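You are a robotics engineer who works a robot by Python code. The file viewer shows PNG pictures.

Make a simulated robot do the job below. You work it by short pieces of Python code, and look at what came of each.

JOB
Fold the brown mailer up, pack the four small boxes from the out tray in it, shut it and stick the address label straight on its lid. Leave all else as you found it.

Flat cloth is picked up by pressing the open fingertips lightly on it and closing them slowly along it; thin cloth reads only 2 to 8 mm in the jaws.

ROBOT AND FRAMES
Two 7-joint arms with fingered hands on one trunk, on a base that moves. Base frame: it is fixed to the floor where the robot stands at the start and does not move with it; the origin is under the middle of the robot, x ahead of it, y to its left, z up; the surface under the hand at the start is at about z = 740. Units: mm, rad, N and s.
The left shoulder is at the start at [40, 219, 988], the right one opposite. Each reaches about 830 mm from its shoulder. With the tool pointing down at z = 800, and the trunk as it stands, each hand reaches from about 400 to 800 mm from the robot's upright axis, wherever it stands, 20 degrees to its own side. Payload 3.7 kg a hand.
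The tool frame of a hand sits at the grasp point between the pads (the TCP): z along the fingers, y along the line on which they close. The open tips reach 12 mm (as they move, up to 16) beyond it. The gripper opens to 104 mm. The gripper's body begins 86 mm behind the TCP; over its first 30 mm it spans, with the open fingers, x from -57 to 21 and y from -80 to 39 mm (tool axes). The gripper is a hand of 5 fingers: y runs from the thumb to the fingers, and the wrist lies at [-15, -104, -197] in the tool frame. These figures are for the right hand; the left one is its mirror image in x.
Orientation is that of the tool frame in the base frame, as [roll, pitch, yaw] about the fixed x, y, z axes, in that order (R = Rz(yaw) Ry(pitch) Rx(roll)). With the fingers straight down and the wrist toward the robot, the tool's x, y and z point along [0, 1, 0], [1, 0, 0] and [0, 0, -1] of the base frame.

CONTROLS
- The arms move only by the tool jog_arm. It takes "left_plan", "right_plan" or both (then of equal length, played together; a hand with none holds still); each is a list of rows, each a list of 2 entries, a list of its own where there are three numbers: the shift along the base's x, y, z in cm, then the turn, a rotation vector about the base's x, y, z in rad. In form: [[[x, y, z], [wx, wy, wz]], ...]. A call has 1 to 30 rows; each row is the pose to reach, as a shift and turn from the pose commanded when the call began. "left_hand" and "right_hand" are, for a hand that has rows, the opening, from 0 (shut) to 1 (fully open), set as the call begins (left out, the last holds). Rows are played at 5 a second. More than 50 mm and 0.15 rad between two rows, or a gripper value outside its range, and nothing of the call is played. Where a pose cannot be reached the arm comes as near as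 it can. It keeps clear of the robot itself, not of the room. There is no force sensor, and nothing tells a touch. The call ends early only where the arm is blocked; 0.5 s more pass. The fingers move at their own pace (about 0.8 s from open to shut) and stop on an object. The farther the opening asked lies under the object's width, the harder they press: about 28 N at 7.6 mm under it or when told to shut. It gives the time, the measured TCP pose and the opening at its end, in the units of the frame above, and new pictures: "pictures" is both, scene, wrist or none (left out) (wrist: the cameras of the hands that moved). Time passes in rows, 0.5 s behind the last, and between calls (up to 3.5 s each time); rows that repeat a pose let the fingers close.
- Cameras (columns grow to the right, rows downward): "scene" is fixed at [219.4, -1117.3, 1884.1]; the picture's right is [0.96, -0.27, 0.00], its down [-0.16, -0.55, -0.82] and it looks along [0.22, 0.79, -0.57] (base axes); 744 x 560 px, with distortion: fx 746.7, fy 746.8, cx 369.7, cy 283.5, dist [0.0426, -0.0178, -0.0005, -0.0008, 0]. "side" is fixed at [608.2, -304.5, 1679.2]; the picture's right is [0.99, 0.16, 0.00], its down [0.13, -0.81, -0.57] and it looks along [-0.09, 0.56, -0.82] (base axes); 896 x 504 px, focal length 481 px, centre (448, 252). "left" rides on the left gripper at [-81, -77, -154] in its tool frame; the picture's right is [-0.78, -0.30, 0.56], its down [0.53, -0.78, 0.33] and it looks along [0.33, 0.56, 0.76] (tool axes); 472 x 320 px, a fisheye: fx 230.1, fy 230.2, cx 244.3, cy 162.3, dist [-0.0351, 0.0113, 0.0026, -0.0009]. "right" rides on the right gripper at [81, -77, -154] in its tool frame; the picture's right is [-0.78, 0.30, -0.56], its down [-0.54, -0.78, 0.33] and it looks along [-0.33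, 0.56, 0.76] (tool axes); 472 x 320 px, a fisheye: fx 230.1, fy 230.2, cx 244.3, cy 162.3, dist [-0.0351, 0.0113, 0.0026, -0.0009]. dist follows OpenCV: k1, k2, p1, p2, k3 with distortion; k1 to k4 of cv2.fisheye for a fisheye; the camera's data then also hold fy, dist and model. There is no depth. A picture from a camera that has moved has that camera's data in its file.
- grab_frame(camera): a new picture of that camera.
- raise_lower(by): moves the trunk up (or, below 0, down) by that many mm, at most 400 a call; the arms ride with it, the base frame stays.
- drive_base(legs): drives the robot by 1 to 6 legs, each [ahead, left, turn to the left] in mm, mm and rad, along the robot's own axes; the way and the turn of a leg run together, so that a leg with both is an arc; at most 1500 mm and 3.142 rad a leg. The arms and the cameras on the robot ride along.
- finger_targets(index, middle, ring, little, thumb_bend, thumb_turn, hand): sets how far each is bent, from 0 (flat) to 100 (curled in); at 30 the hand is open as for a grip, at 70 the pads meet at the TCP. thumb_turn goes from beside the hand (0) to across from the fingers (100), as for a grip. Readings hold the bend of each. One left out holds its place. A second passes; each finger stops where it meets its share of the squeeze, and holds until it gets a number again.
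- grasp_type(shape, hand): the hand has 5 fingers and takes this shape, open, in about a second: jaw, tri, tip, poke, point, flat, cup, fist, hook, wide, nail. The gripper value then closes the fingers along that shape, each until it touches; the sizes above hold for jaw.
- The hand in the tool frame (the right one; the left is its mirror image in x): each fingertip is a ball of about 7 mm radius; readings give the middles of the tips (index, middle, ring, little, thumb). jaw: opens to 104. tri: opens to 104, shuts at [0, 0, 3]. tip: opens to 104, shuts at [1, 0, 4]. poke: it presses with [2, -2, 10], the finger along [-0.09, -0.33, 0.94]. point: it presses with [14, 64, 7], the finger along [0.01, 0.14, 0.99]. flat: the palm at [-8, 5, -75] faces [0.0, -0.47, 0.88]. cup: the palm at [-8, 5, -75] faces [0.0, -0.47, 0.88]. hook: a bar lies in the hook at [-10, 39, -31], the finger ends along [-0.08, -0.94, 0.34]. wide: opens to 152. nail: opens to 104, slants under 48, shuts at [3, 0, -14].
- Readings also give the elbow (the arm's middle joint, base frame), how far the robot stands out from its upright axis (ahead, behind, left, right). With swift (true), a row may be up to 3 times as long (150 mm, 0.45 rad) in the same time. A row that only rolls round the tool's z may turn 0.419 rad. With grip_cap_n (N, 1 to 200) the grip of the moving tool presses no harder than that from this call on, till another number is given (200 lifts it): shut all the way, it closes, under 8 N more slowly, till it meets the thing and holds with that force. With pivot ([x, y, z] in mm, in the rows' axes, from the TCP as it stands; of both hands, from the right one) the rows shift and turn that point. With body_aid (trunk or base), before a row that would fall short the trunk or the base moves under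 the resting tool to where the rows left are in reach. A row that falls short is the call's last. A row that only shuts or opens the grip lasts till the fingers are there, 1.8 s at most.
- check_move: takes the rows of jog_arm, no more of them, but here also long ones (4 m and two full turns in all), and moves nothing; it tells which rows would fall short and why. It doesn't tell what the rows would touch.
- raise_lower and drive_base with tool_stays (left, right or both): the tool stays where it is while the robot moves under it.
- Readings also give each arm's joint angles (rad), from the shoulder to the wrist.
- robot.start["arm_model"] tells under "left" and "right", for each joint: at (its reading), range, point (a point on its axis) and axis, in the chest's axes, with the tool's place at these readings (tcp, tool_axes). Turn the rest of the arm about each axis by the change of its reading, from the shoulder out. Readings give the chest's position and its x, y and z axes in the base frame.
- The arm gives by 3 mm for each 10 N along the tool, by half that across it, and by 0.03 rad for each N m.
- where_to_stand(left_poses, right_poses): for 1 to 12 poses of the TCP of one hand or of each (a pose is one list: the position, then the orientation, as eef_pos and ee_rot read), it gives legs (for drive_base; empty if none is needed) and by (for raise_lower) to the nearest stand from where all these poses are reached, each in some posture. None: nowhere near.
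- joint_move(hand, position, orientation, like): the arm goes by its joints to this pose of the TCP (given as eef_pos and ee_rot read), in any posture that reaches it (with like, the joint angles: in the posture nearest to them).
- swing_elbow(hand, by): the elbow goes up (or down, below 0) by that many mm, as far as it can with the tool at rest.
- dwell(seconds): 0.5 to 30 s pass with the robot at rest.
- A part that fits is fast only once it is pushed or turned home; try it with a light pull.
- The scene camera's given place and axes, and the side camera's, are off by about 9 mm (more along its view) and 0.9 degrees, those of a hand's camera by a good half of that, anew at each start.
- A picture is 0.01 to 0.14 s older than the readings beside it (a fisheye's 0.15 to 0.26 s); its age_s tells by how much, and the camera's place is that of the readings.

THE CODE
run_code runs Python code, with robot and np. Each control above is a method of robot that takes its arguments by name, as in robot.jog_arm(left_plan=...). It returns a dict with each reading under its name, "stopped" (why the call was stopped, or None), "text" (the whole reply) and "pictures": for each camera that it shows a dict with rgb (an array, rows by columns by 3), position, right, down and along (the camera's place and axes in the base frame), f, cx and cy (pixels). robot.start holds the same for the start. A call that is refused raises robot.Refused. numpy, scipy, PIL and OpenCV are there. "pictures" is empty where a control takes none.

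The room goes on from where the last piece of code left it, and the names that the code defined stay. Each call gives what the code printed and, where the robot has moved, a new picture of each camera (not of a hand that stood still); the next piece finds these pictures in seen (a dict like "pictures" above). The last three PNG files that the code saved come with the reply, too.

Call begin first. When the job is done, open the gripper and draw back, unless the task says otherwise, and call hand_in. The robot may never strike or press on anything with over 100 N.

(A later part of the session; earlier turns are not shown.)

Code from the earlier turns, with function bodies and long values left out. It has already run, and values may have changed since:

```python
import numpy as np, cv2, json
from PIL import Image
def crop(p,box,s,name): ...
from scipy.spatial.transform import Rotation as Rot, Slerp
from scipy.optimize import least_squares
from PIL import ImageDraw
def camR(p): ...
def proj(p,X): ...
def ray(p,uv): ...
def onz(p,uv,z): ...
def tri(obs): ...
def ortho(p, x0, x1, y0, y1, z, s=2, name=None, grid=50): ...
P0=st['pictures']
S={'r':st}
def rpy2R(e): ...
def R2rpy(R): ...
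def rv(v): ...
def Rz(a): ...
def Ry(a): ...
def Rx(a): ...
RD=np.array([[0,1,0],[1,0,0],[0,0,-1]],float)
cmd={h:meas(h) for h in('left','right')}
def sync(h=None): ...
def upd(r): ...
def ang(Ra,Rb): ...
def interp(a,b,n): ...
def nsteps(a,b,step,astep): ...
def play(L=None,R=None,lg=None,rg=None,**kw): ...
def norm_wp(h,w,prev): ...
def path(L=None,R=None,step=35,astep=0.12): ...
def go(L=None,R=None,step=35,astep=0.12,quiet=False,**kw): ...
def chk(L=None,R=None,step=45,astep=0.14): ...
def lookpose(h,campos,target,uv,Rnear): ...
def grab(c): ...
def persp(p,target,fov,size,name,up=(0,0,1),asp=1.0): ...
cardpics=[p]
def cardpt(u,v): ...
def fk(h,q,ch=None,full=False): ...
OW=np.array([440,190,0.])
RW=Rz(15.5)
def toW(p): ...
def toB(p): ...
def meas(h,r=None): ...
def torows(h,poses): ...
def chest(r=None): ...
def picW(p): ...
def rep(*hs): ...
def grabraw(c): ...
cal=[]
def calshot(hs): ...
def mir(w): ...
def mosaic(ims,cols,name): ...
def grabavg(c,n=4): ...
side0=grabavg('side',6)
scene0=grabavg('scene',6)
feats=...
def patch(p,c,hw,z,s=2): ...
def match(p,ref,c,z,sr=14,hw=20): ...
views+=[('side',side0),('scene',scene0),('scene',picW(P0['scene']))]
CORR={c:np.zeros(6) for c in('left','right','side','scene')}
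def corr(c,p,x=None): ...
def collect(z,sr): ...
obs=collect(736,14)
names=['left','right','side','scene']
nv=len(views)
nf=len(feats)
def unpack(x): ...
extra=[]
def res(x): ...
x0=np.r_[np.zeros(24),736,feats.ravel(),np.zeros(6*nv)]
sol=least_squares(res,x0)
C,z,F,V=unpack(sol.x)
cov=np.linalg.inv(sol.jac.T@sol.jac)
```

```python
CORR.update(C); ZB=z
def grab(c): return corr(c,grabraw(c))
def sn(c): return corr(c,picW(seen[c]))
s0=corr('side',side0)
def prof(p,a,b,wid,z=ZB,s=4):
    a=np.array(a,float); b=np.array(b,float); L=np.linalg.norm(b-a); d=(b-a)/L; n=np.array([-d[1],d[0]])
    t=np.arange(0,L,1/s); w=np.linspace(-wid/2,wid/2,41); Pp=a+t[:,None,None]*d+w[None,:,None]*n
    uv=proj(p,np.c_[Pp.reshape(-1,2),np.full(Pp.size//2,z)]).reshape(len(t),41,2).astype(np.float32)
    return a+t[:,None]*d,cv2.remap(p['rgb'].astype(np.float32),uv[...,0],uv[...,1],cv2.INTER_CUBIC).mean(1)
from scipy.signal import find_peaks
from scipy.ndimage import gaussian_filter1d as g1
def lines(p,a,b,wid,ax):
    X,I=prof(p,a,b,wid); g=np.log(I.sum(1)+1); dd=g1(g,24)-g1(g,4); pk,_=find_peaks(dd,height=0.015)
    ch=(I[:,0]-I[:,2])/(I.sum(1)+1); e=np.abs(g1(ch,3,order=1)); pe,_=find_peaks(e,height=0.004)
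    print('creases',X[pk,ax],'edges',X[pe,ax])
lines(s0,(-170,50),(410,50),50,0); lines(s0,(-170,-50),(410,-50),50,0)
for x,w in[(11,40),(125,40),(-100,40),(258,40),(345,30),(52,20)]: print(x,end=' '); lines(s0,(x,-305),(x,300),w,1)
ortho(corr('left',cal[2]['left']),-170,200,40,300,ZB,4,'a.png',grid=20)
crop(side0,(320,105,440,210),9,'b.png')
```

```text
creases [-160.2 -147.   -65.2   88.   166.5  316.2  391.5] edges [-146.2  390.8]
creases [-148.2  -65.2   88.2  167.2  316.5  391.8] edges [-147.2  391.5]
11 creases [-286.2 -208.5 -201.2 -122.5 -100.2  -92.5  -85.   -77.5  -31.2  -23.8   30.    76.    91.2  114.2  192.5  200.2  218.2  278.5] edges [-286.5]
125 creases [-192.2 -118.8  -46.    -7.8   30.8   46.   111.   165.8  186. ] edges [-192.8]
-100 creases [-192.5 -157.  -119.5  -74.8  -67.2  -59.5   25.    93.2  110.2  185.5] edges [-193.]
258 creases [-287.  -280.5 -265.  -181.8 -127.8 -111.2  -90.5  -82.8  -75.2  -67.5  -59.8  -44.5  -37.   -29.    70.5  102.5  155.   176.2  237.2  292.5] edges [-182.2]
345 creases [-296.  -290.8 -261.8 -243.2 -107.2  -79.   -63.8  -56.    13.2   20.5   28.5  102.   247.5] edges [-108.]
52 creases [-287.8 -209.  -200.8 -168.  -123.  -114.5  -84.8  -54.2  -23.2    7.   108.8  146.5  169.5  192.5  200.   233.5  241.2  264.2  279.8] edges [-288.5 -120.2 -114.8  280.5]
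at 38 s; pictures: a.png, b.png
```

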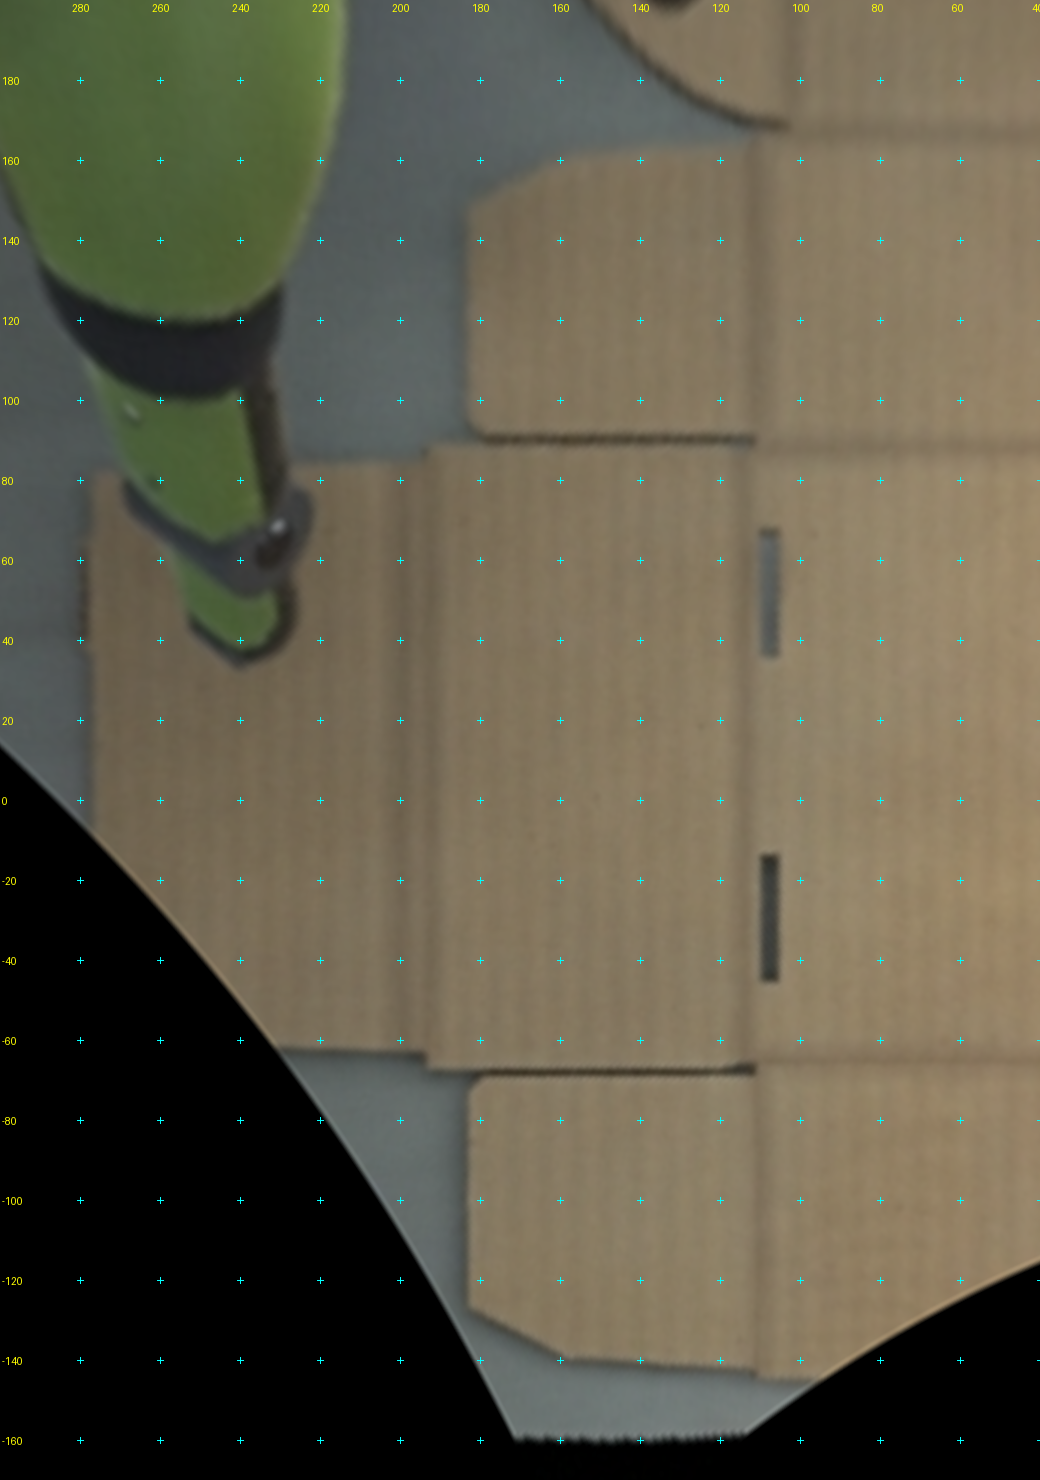

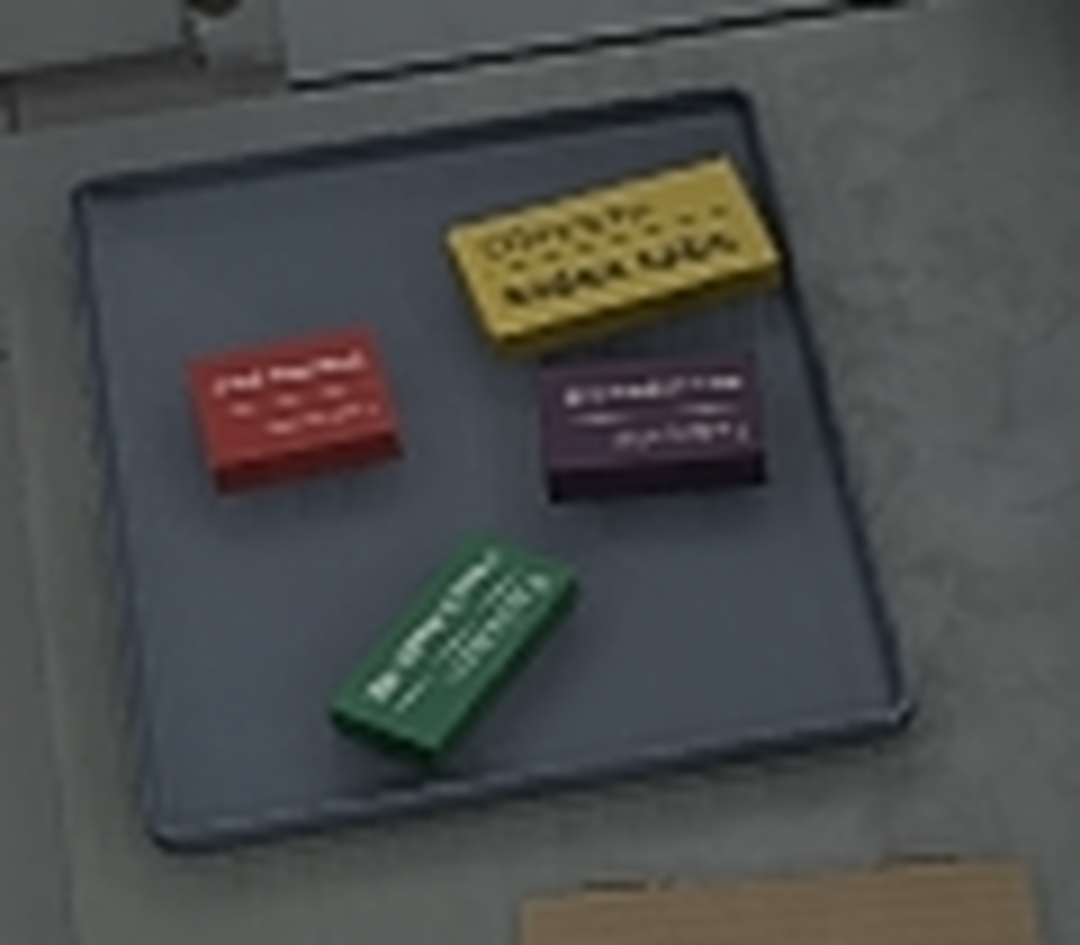

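```python
go(L=[((-20,100,1150),Rx(-30)@RD),((0,-190,1220),Rx(-56)@RD)])
def toolview(p,h,s=3,x=0,box=(-130,140,-170,40)):
    P,Rm=meas(h); ys=np.arange(box[0],box[1],1/s); zs=np.arange(box[2],box[3],1/s); Z,Y=np.meshgrid(zs,ys,indexing='ij')
    uv=proj(p,P+np.c_[np.full(Z.size,x),Y.ravel(),Z.ravel()]@Rm.T).reshape(*Z.shape,2).astype(np.float32)
    im=Image.fromarray(cv2.remap(p['rgb'],uv[...,0],uv[...,1],cv2.INTER_CUBIC)); d=ImageDraw.Draw(im)
    for y in range(int(np.ceil(box[0]/20)*20),box[1],20):
        d.text(((y-box[0])*s-6,2),str(y),fill=(255,255,0))
        for z in range(int(np.ceil(box[2]/20)*20),box[3],20):
            u,v=(y-box[0])*s,(z-box[2])*s; d.line([u-2,v,u+2,v],fill=(0,255,255)); d.line([u,v-2,u,v+2],fill=(0,255,255))
    for z in range(int(np.ceil(box[2]/20)*20),box[3],20): d.text((2,(z-box[2])*s-5),str(z),fill=(255,255,0))
    for t in S['r'][h+'_fingertips']:
        u,v=(t[1]-box[0])*s,(t[2]-box[2])*s; d.ellipse([u-7*s,v-7*s,u+7*s,v+7*s],outline=(255,0,0))
    return im
def shape(h,s): return upd(robot.grasp_type(shape=s,hand=h))
def grip(h,v,n=1,**kw):
    if h=='left': return play(L=[cmd[h]]*n,lg=v,**kw)
    return play(R=[cmd[h]]*n,rg=v,**kw)
def fing(h,**kw): return upd(robot.finger_targets(hand=h,**kw))
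def hinfo(h): r=S['r']; print(h,r[h+'_shape'],'w',r[h+'_grip_width'],'bend',r[h+'_bend'],'tips',r[h+'_fingertips'])
ims=[]
def shot(lbl):
    print(lbl,end=' '); hinfo('left'); im=toolview(grab('side'),'left',s=2.5,x=-5); ImageDraw.Draw(im).text((40,20),lbl,fill=(255,255,255)); ims.append(im)
shot('jaw1'); grip('left',0.0); shot('jaw0')
shape('left','nail'); shot('nail1'); grip('left',0.25); shot('nail.25'); grip('left',0.0); shot('nail0')
shape('left','wide'); shot('wide')
mosaic(ims,2,'a.png'); ims=[]
for s_ in('poke','point','flat','hook','fist','tip'): shape('left',s_); shot(s_)
mosaic(ims,2,'b.png')
```

```text
left pos [   0.5 -189.3 1216.9] err [ 0.5  0.7 -3.1] rerr [-0.1 -0.  -0. ] w 103.8 q [1.49, -0.04, -0.82, 1.36, 0.88, -1.23, 1.52] elb [-194.  195. 1130.]
jaw1 left jaw w 103.8 bend [30.0, 30.0, 30.0, 30.0, 30.0, 97.0] tips [[-6.1, 57.9, 3.1], [10.8, 58.9, 4.1], [29.1, 59.5, -0.1], [42.4, 57.2, -19.4], [-0.3, -59.5, 2.0]]
jaw0 left jaw w 0.0 bend [71.0, 71.0, 71.0, 71.0, 76.0, 100.0] tips [[-6.4, 0.0, 3.6], [11.7, 1.7, 3.0], [27.0, 3.9, 0.2], [43.1, 5.8, -11.6], [0.9, 4.4, -0.7]]
nail1 left nail w 95.4 bend [34.0, 91.0, 94.0, 94.0, 33.0, 99.0] tips [[-0.6, 51.2, 4.6], [8.7, -5.4, -43.5], [25.6, -8.4, -54.4], [35.5, -9.5, -58.6], [1.2, -51.7, 3.7]]
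nail.25 left nail w 25.6 bend [71.0, 93.0, 95.0, 96.0, 50.0, 100.0] tips [[-2.5, 20.0, -14.2], [8.9, -4.4, -47.9], [25.0, -6.9, -56.5], [36.5, -8.1, -61.5], [-1.1, -20.5, -16.5]]
nail0 left nail w 0.0 bend [76.0, 93.0, 95.0, 96.0, 52.0, 100.0] tips [[-4.5, 5.5, -13.2], [8.9, -4.4, -47.9], [24.9, -7.4, -55.4], [36.5, -8.1, -61.5], [-1.4, -6.8, -15.2]]
wide left wide w 146.4 bend [16.0, 20.0, 20.0, 15.0, 1.0, 100.0] tips [[-6.9, 80.1, -12.8], [12.9, 76.4, -10.9], [29.4, 73.7, -11.9], [46.7, 67.7, -27.0], [1.3, -80.5, -10.6]]
poke left poke w 0.0 bend [67.0, 92.0, 92.0, 93.0, 100.0, 95.0] tips [[-1.8, 5.0, 3.3], [8.5, -4.7, -44.6], [24.5, -6.9, -52.0], [39.1, -8.9, -56.6], [-9.8, -1.3, -39.0]]
point left point w 0.0 bend [26.0, 98.0, 98.0, 96.0, 100.0, 60.0] tips [[-14.0, 62.8, 1.5], [8.7, -7.2, -54.0], [24.9, -10.2, -58.6], [37.2, -10.5, -61.5], [-18.2, 31.9, -26.4]]
flat left flat w 0.0 bend [2.0, 3.0, 6.0, 18.0, 73.0, 7.0] tips [[-12.0, 93.4, -20.0], [11.1, 103.2, -16.1], [32.3, 92.2, -18.0], [53.2, 64.2, -27.7], [-40.5, 56.3, -48.1]]
hook left hook w 39.9 bend [58.0, 48.0, 53.0, 63.0, 76.0, 15.0] tips [[-8.5, 34.3, -15.5], [9.5, 39.7, -7.1], [28.6, 35.0, -14.8], [47.5, 24.9, -29.3], [-49.1, 49.1, -42.1]]
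fist left fist w 0.1 bend [97.0, 97.0, 98.0, 96.0, 88.0, 62.0] tips [[-4.8, -6.1, -54.2], [9.5, -7.6, -52.9], [23.7, -10.3, -59.5], [37.9, -11.4, -61.5], [-21.3, 20.9, -20.3]]
tip left tip w 95.7 bend [34.0, 94.0, 97.0, 98.0, 33.0, 95.0] tips [[-1.3, 51.6, 4.3], [9.0, -4.7, -47.6], [25.6, -9.5, -57.7], [35.1, -9.4, -63.9], [-2.9, -56.5, 3.3]]
at 60 s; pictures: scene, left, side, a.png, b.png
```

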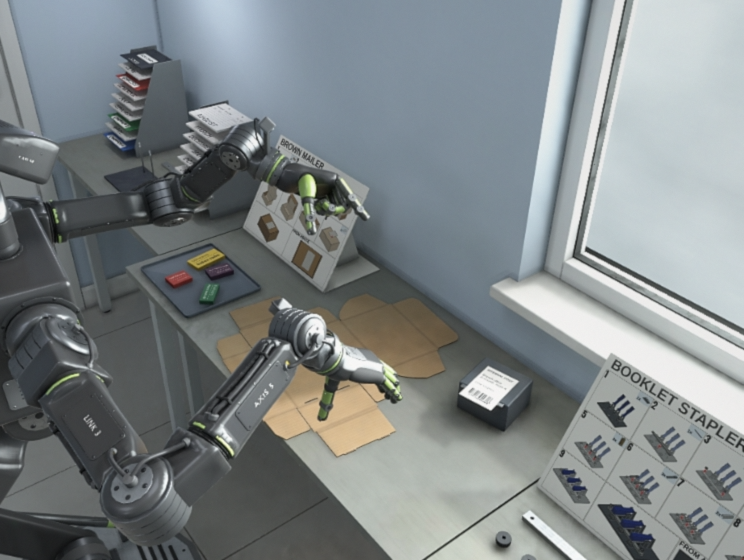

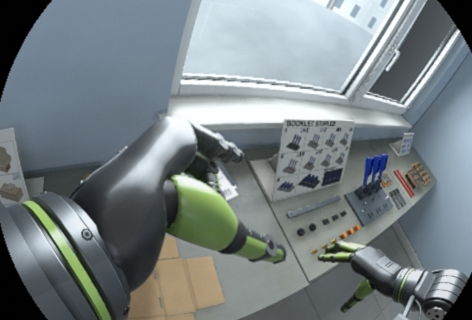

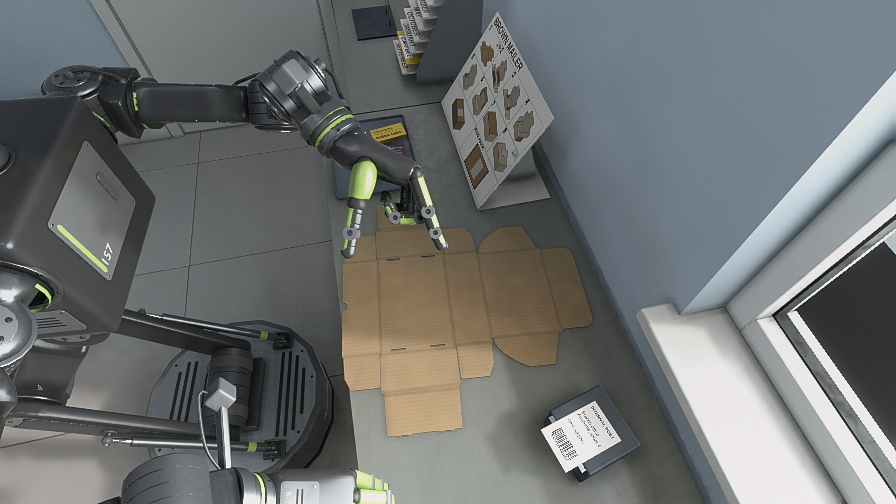

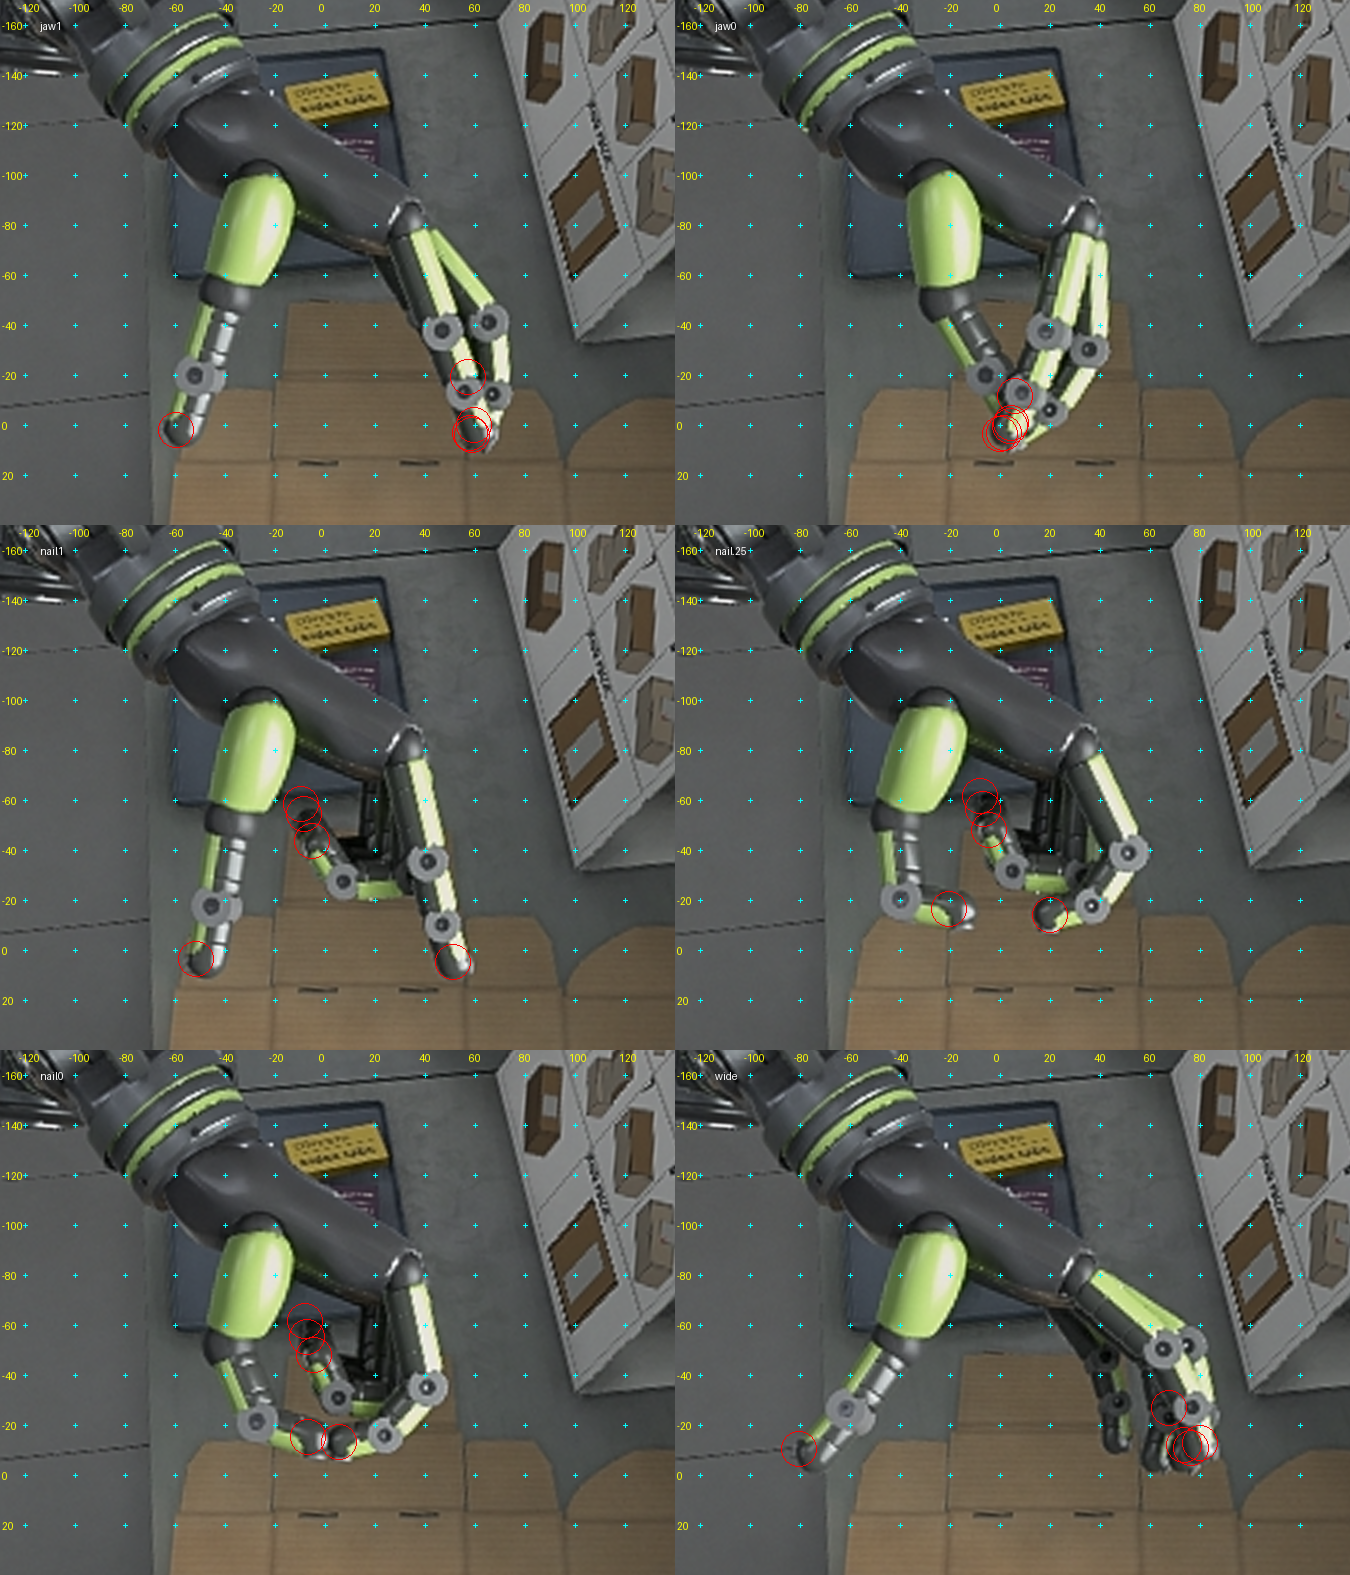

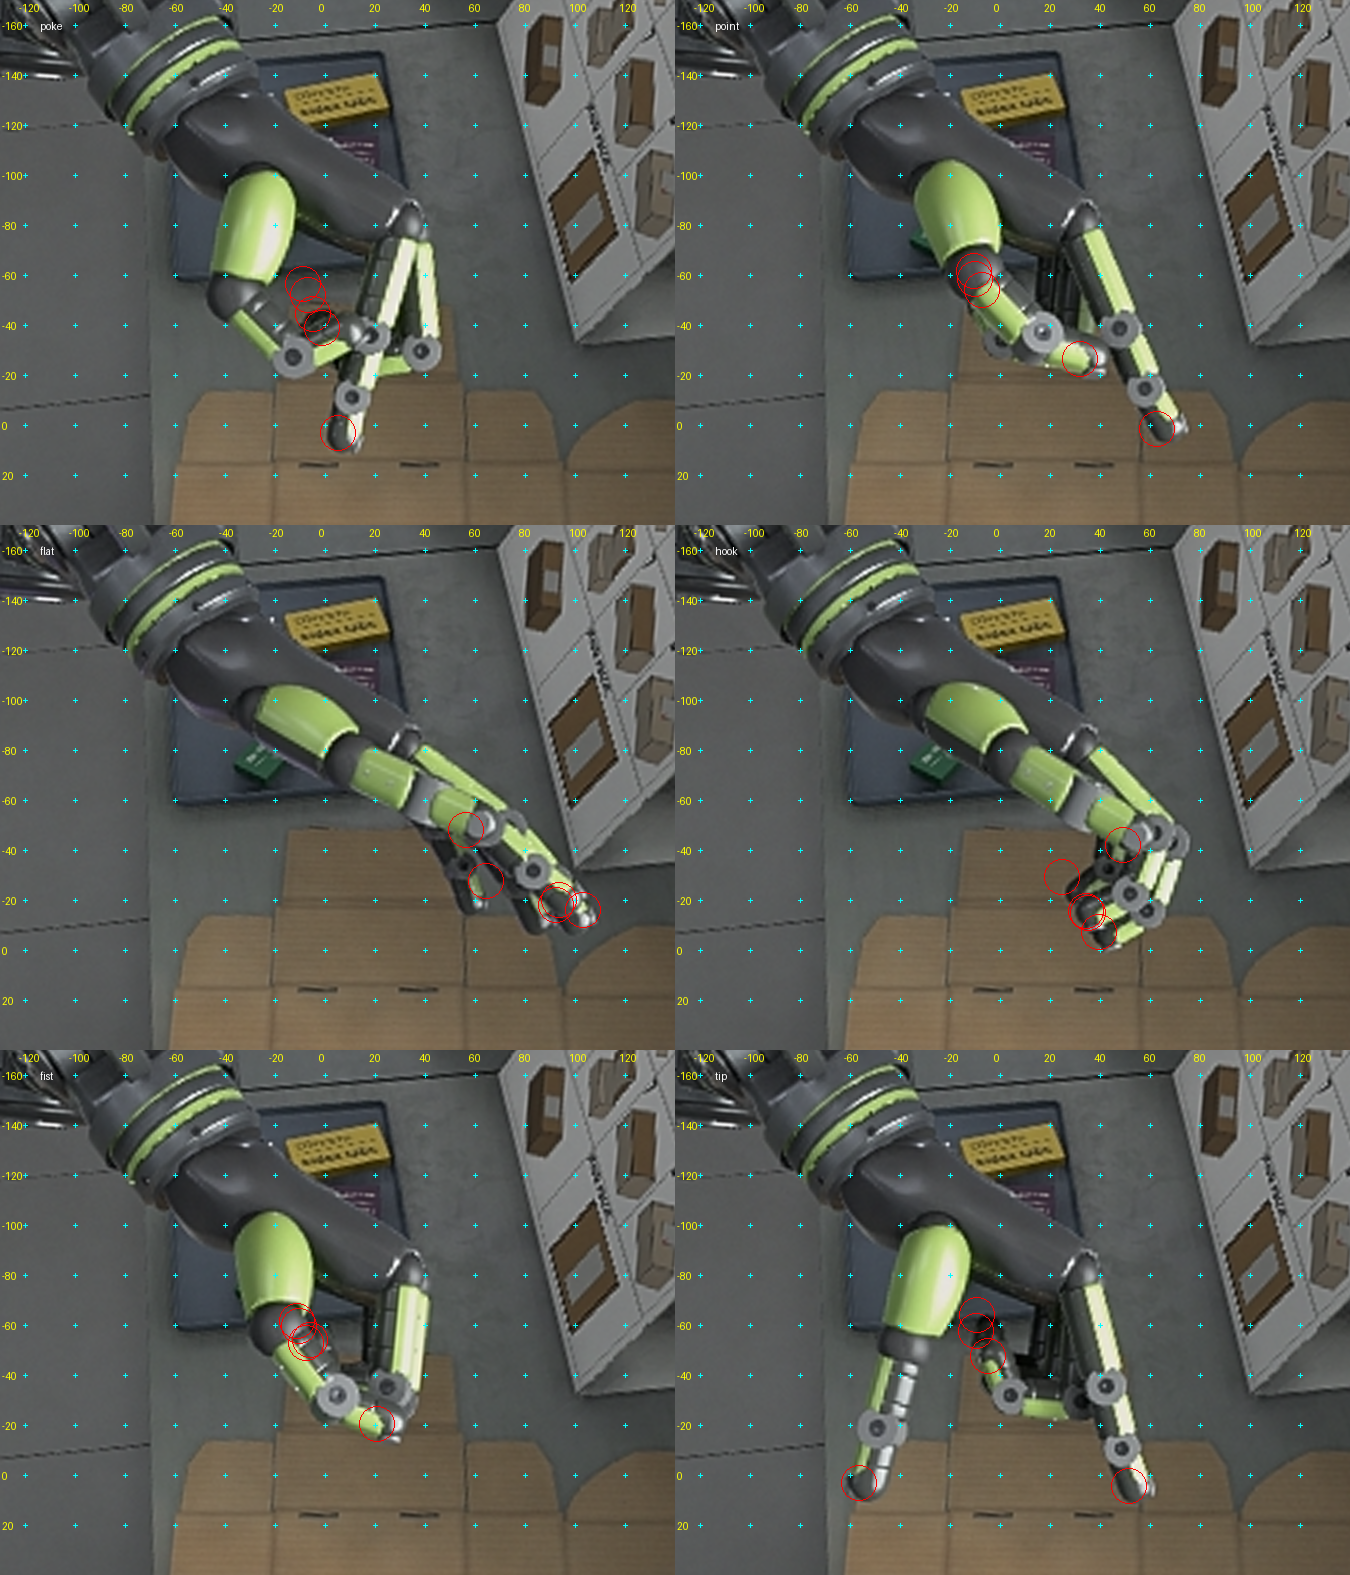

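```python
BC=np.array([11.4,-4.2]); 
def RYaw(a): return Rz(a)@RD
def tipsW(h):
    p,Rm=meas(h); return p+np.array(S['r'][h+'_fingertips'])@Rm.T
go(L=[((-20,100,1100),Rx(-20)@RD),((35,65,900),RYaw(-85))],lg=0.6)
go(L=[(35,65,775)],step=25); hinfo('left')
for z in(760,756,754,752,750,748):
    go(L=[(35,65,z)],quiet=True); T=tipsW('left'); print(z,meas('left')[0]-cmd['left'][0],S['r']['left_fingertips'][0],S['r']['left_fingertips'][4],T[[0,4],2])
```

```text
left pos [ 33.9  66.2 898.1] err [-1.1  1.2 -1.9] rerr [ 0.1  0.  -0.2] w 64.0 q [1.21, 0.31, -0.95, 1.02, 1.52, -1.4, -0.95] elb [-217.  304. 1046.]
Traceback (most recent call last):
  File "code3", line 56, in path
    k=max(nsteps(cur[h],tg[h],step,astep) for h in tg)
  File "code3", line 56, in <genexpr>
    k=max(nsteps(cur[h],tg[h],step,astep) for h in tg)
          ~~~~~~^^^^^^^^^^^^^^^^^^^^^^^^^
  File "code3", line 23, in nsteps
    def nsteps(a,b,step,astep): return max(1,int(np.ceil(max(np.linalg.norm(b[0]-a[0])/step,ang(a[1],b[1])/astep)-1e-9)))
                                                                                            ~~~^^^^^^^^^^^
  File "code3", line 19, in ang
    def ang(Ra,Rb): return np.linalg.norm(Rot.from_matrix(Rb@Ra.T).as_rotvec())
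                                                          ~~^~~~~
ValueError: matmul: Input operand 0 does not have enough dimensions (has 0, gufunc core with signature (n?,k),(k,m?)->(n?,m?) requires 1)
at 65 s; pictures: scene, left, side
```

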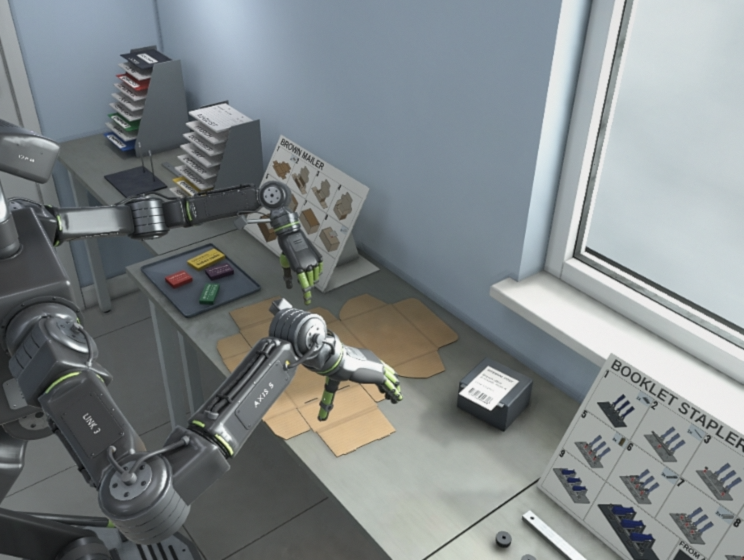

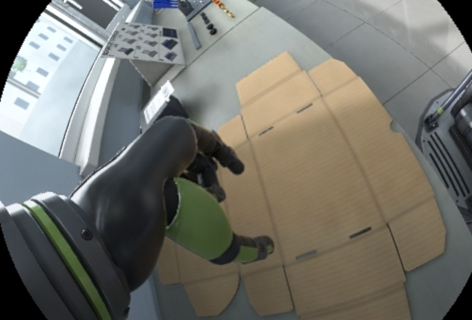

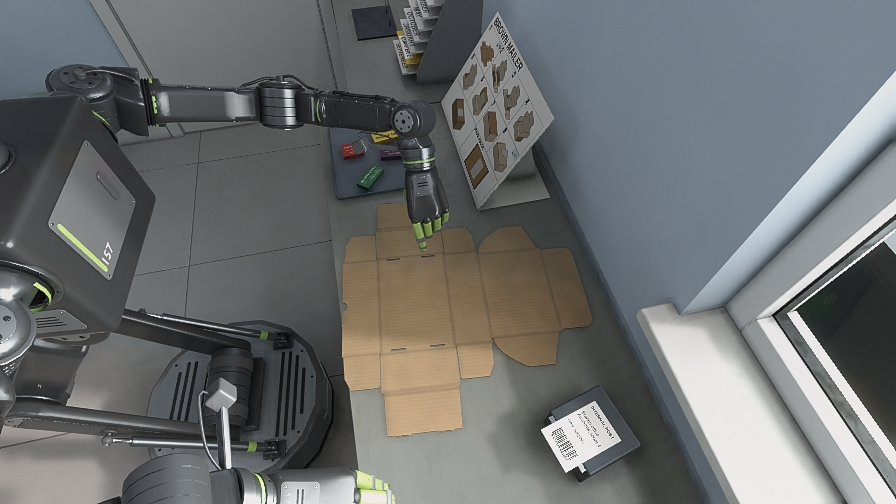

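```python
def norm_wp(h,w,prev):
    if w is None: return prev
    if len(w)==2: return (np.array(w[0],float) if w[0] is not None else prev[0], w[1] if w[1] is not None else prev[1])
    return (np.array(w,float),prev[1])
def adj(h,d): cmd[h]=(cmd[h][0]+np.array(d,float),cmd[h][1])
adj('left',(-0.6,1.0,-1.8)); adj('right',(1.0,0,-1.2))
go(L=[(35,65,775)],step=25); hinfo('left')
for z in(762,758,756,754,752,750,748):
    go(L=[(35,65,z)],quiet=True); T=tipsW('left'); print(z,meas('left')[0]-cmd['left'][0],S['r']['left_fingertips'][0],S['r']['left_fingertips'][4],T[[0,4],2])
```

```text
left pos [ 35.2  65.4 775.1] err [0.2 0.4 0.1] rerr [ 0.2  0.  -0.1] w 64.0 q [1.06, 0.24, -0.99, 0.81, 1.51, -1.23, -1.18] elb [-234.  280. 1001.]
left tip w 64.0 bend [46.0, 93.0, 95.0, 96.0, 45.0, 100.0] tips [[0.2, 38.6, 3.6], [9.7, -4.0, -47.3], [25.1, -7.1, -55.1], [36.0, -7.9, -62.3], [0.1, -38.9, 3.4]]
762 [0.1 0.5 0.6] [0.2, 38.6, 3.6] [0.1, -38.9, 3.4] [759.  759.2]
758 [-0.4 -0.3  0.5] [0.2, 38.6, 3.6] [0.1, -38.9, 3.4] [754.9 755.1]
756 [-0.6  0.2  0.9] [0.2, 38.6, 3.6] [0.1, -38.9, 3.4] [753.3 753.5]
754 [0.2 0.7 0.9] [0.2, 38.6, 3.6] [0.0, -37.8, 2.6] [751.4 752.2]
752 [0.3 0.2 2.8] [0.2, 38.6, 3.6] [-0.1, -39.6, 3.6] [751.3 751.1]
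750 [-1.2 -0.2  5. ] [0.2, 38.6, 3.6] [0.0, -39.9, 2.5] [751.5 752.4]
748 [ 0.3 -1.3  7.4] [-0.5, 36.8, 4.6] [-0.3, -39.8, 2.6] [750.9 752.7]
at 70 s; pictures: scene, left, side
```

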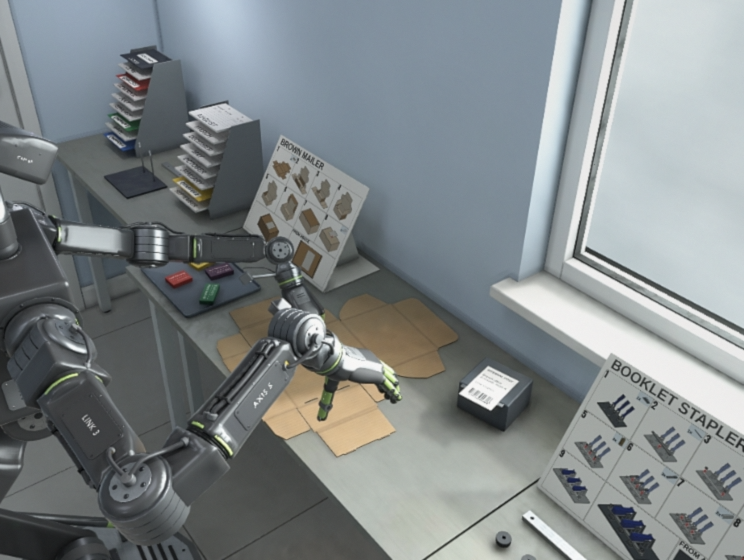

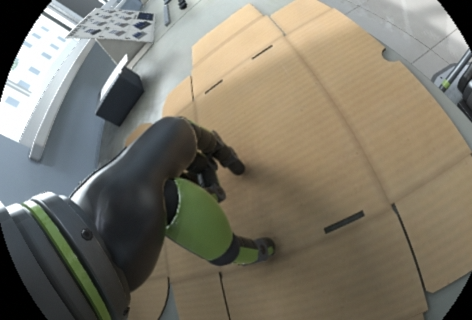

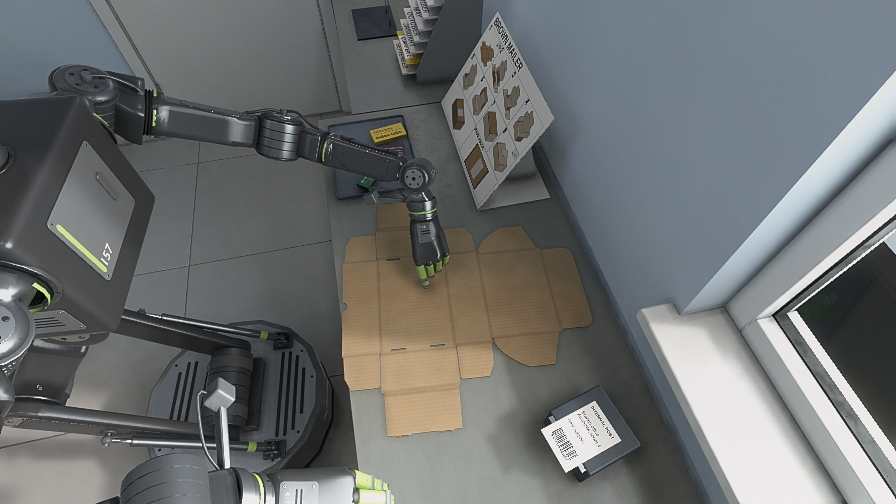

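```python
adj('left',(0,0,0.4))
go(L=[(35,65,752)]); go(L=[(15,65,752)],step=5); hinfo('left')
shape('right','nail'); grip('right',0.42); hinfo('right')
go(R=[((-150,-200,900),RD),((-150,-80,800),RD)])
# blank model
def blank_panels(a):
    g=lambda k:a.get(k,0); out={}
    def fr(Rm,t,hp,ax,deg):
        Ri=rv(np.array(ax,float)*np.radians(deg)); hp=np.array(hp,float); return Rm@Ri,t+Rm@(hp-Ri@hp)
    I=(np.eye(3),np.zeros(3))
    def put(n,F,pts): out[n]=np.c_[np.array(pts,float),np.zeros(len(pts))]@F[0].T+F[1]
    D,Wd=76.7,118.3
    put('base',I,[(-D,-Wd),(D,-Wd),(D,Wd),(-D,Wd)])
    F=fr(*I,(-D,0,0),(0,1,0),g('F')); put('F',F,[(-D,-115),(-D,115),(-157,115),(-157,-115)])
    B=fr(*I,(D,0,0),(0,-1,0),g('B')); put('B',B,[(D,-115),(D,115),(155.4,115),(155.4,-115)])
    Ld=fr(*B,(155.4,0,0),(0,-1,0),g('lid')); put('lid',Ld,[(155.4,-106.7),(155.4,106.7),(304.9,106.7),(304.9,-106.7)])
    T=fr(*Ld,(304.9,0,0),(0,-1,0),g('T')); put('T',T,[(304.9,-103.5),(304.9,103.5),(360,102),(372,97),(378,85),(378,-85),(372,-97),(360,-102)])
    for s,n in((1,'L'),(-1,'R')):
        E=fr(*F,(0,s*115,0),(s,0,0),g('FE'+n)); put('FE'+n,E,[(-80,s*115),(-80,s*187.5),(-138.5,s*187.5),(-150.5,s*163),(-154,s*115)])
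        E=fr(*B,(0,s*115,0),(s,0,0),g('BE'+n)); put('BE'+n,E,[(79.5,s*115),(79.5,s*187.5),(137.5,s*187.5),(149.5,s*163),(153,s*115)])
        Wg=fr(*Ld,(0,s*106.7,0),(s,0,0),g('W'+n)); put('W'+n,Wg,[(157.5,s*106.7),(162,s*124),(174,s*143),(196,s*162),(223,s*177.5),(274,s*177.5),(299,s*106.7)])
        O=fr(*I,(0,s*Wd,0),(s,0,0),g('S'+n)); put('S'+n,O,[(-78,s*Wd),(78,s*Wd),(78,s*196.8),(-78,s*196.8)])
        Sp=fr(*O,(0,s*196.8,0),(s,0,0),g('P'+n)); put('P'+n,Sp,[(-74,s*196.8),(74,s*196.8),(74,s*204.3),(-74,s*204.3)])
        In=fr(*Sp,(0,s*204.3,0),(s,0,0),g('I'+n)); put('I'+n,In,[(-74,s*204.3),(74,s*204.3),(71,s*281.5),(-71,s*281.5)])
    for i,(sx,sy) in enumerate([(1,1),(1,-1),(-1,1),(-1,-1)]): put('slot%d'%i,I,[(sx*25,sy*109.3),(sx*57,sy*109.3),(sx*57,sy*114.3),(sx*25,sy*114.3)])
    c=np.array([a['x'],a['y'],a.get('z',742.0)]); Rm=Rz(g('yaw'))@Ry(g('pitch'))@Rx(g('roll'))
    return {k:v@Rm.T+c for k,v in out.items()}
def over(p,a,box=None,s=2,name=None,only=None,col=(0,255,255)):
    H,Wd=p['rgb'].shape[:2]; box=box or(0,0,Wd,H)
    im=Image.fromarray(p['rgb']).crop(box); im=im.resize((int(im.width*s),int(im.height*s)),Image.BICUBIC); d=ImageDraw.Draw(im)
    if a is not None:
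      for k,v in blank_panels(a).items():
        if only and k not in only: continue
        for i in range(len(v)):
            n=max(2,int(np.linalg.norm(v[(i+1)%len(v)]-v[i])/4))
            X=v[i]+(v[(i+1)%len(v)]-v[i])*np.linspace(0,1,n)[:,None]; uv=(proj(p,X)+0.5-box[:2])*s
            for u in uv: d.rectangle([u[0]-.5,u[1]-.5,u[0]+.5,u[1]+.5],fill=col)
    if name: im.save(name)
    return im
A=dict(x=11.4-20,y=-4.2,yaw=0)
over(grab('side'),A,(280,170,620,460),3.5,'a.png'); over(grab('left'),A,None,2.5,'b.png')
```

```text
left pos [ 35.4  65.1 754.4] err [0.4 0.1 2.4] rerr [-0.   0.1  0. ] w 59.8 q [1.04, 0.21, -0.98, 0.74, 1.5, -1.2, -1.23] elb [-235.  271.  993.]
left pos [ 15.8  63.9 754.6] err [ 0.8 -1.1  2.6] rerr [-0.  -0.2  0. ] w 40.5 q [0.99, 0.28, -0.99, 0.92, 1.48, -1.19, -1.13] elb [-242.  294.  979.]
left tip w 40.5 bend [57.0, 95.0, 97.0, 99.0, 56.0, 100.0] tips [[-1.0, 23.8, 2.9], [9.2, -3.6, -50.7], [24.8, -7.0, -58.6], [36.2, -6.4, -64.9], [0.0, -22.9, 1.6]]
right nail w 43.6 bend [62.0, 93.0, 95.0, 96.0, 40.0, 100.0] tips [[0.8, 29.0, -13.5], [-8.6, -3.4, -47.1], [-25.7, -6.7, -55.8], [-36.1, -7.9, -62.1], [0.8, -29.7, -14.3]]
right pos [-151.7  -79.5  799.4] err [-1.7  0.5 -0.6] rerr [ 0.2 -0.1  0.3] w 43.6 q [0.65, 0.55, -1.13, 2.2, 0.22, -1.68, 1.22] elb [-332. -370.  922.]
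at 79 s; pictures: scene, right, left, side, a.png, b.png
```

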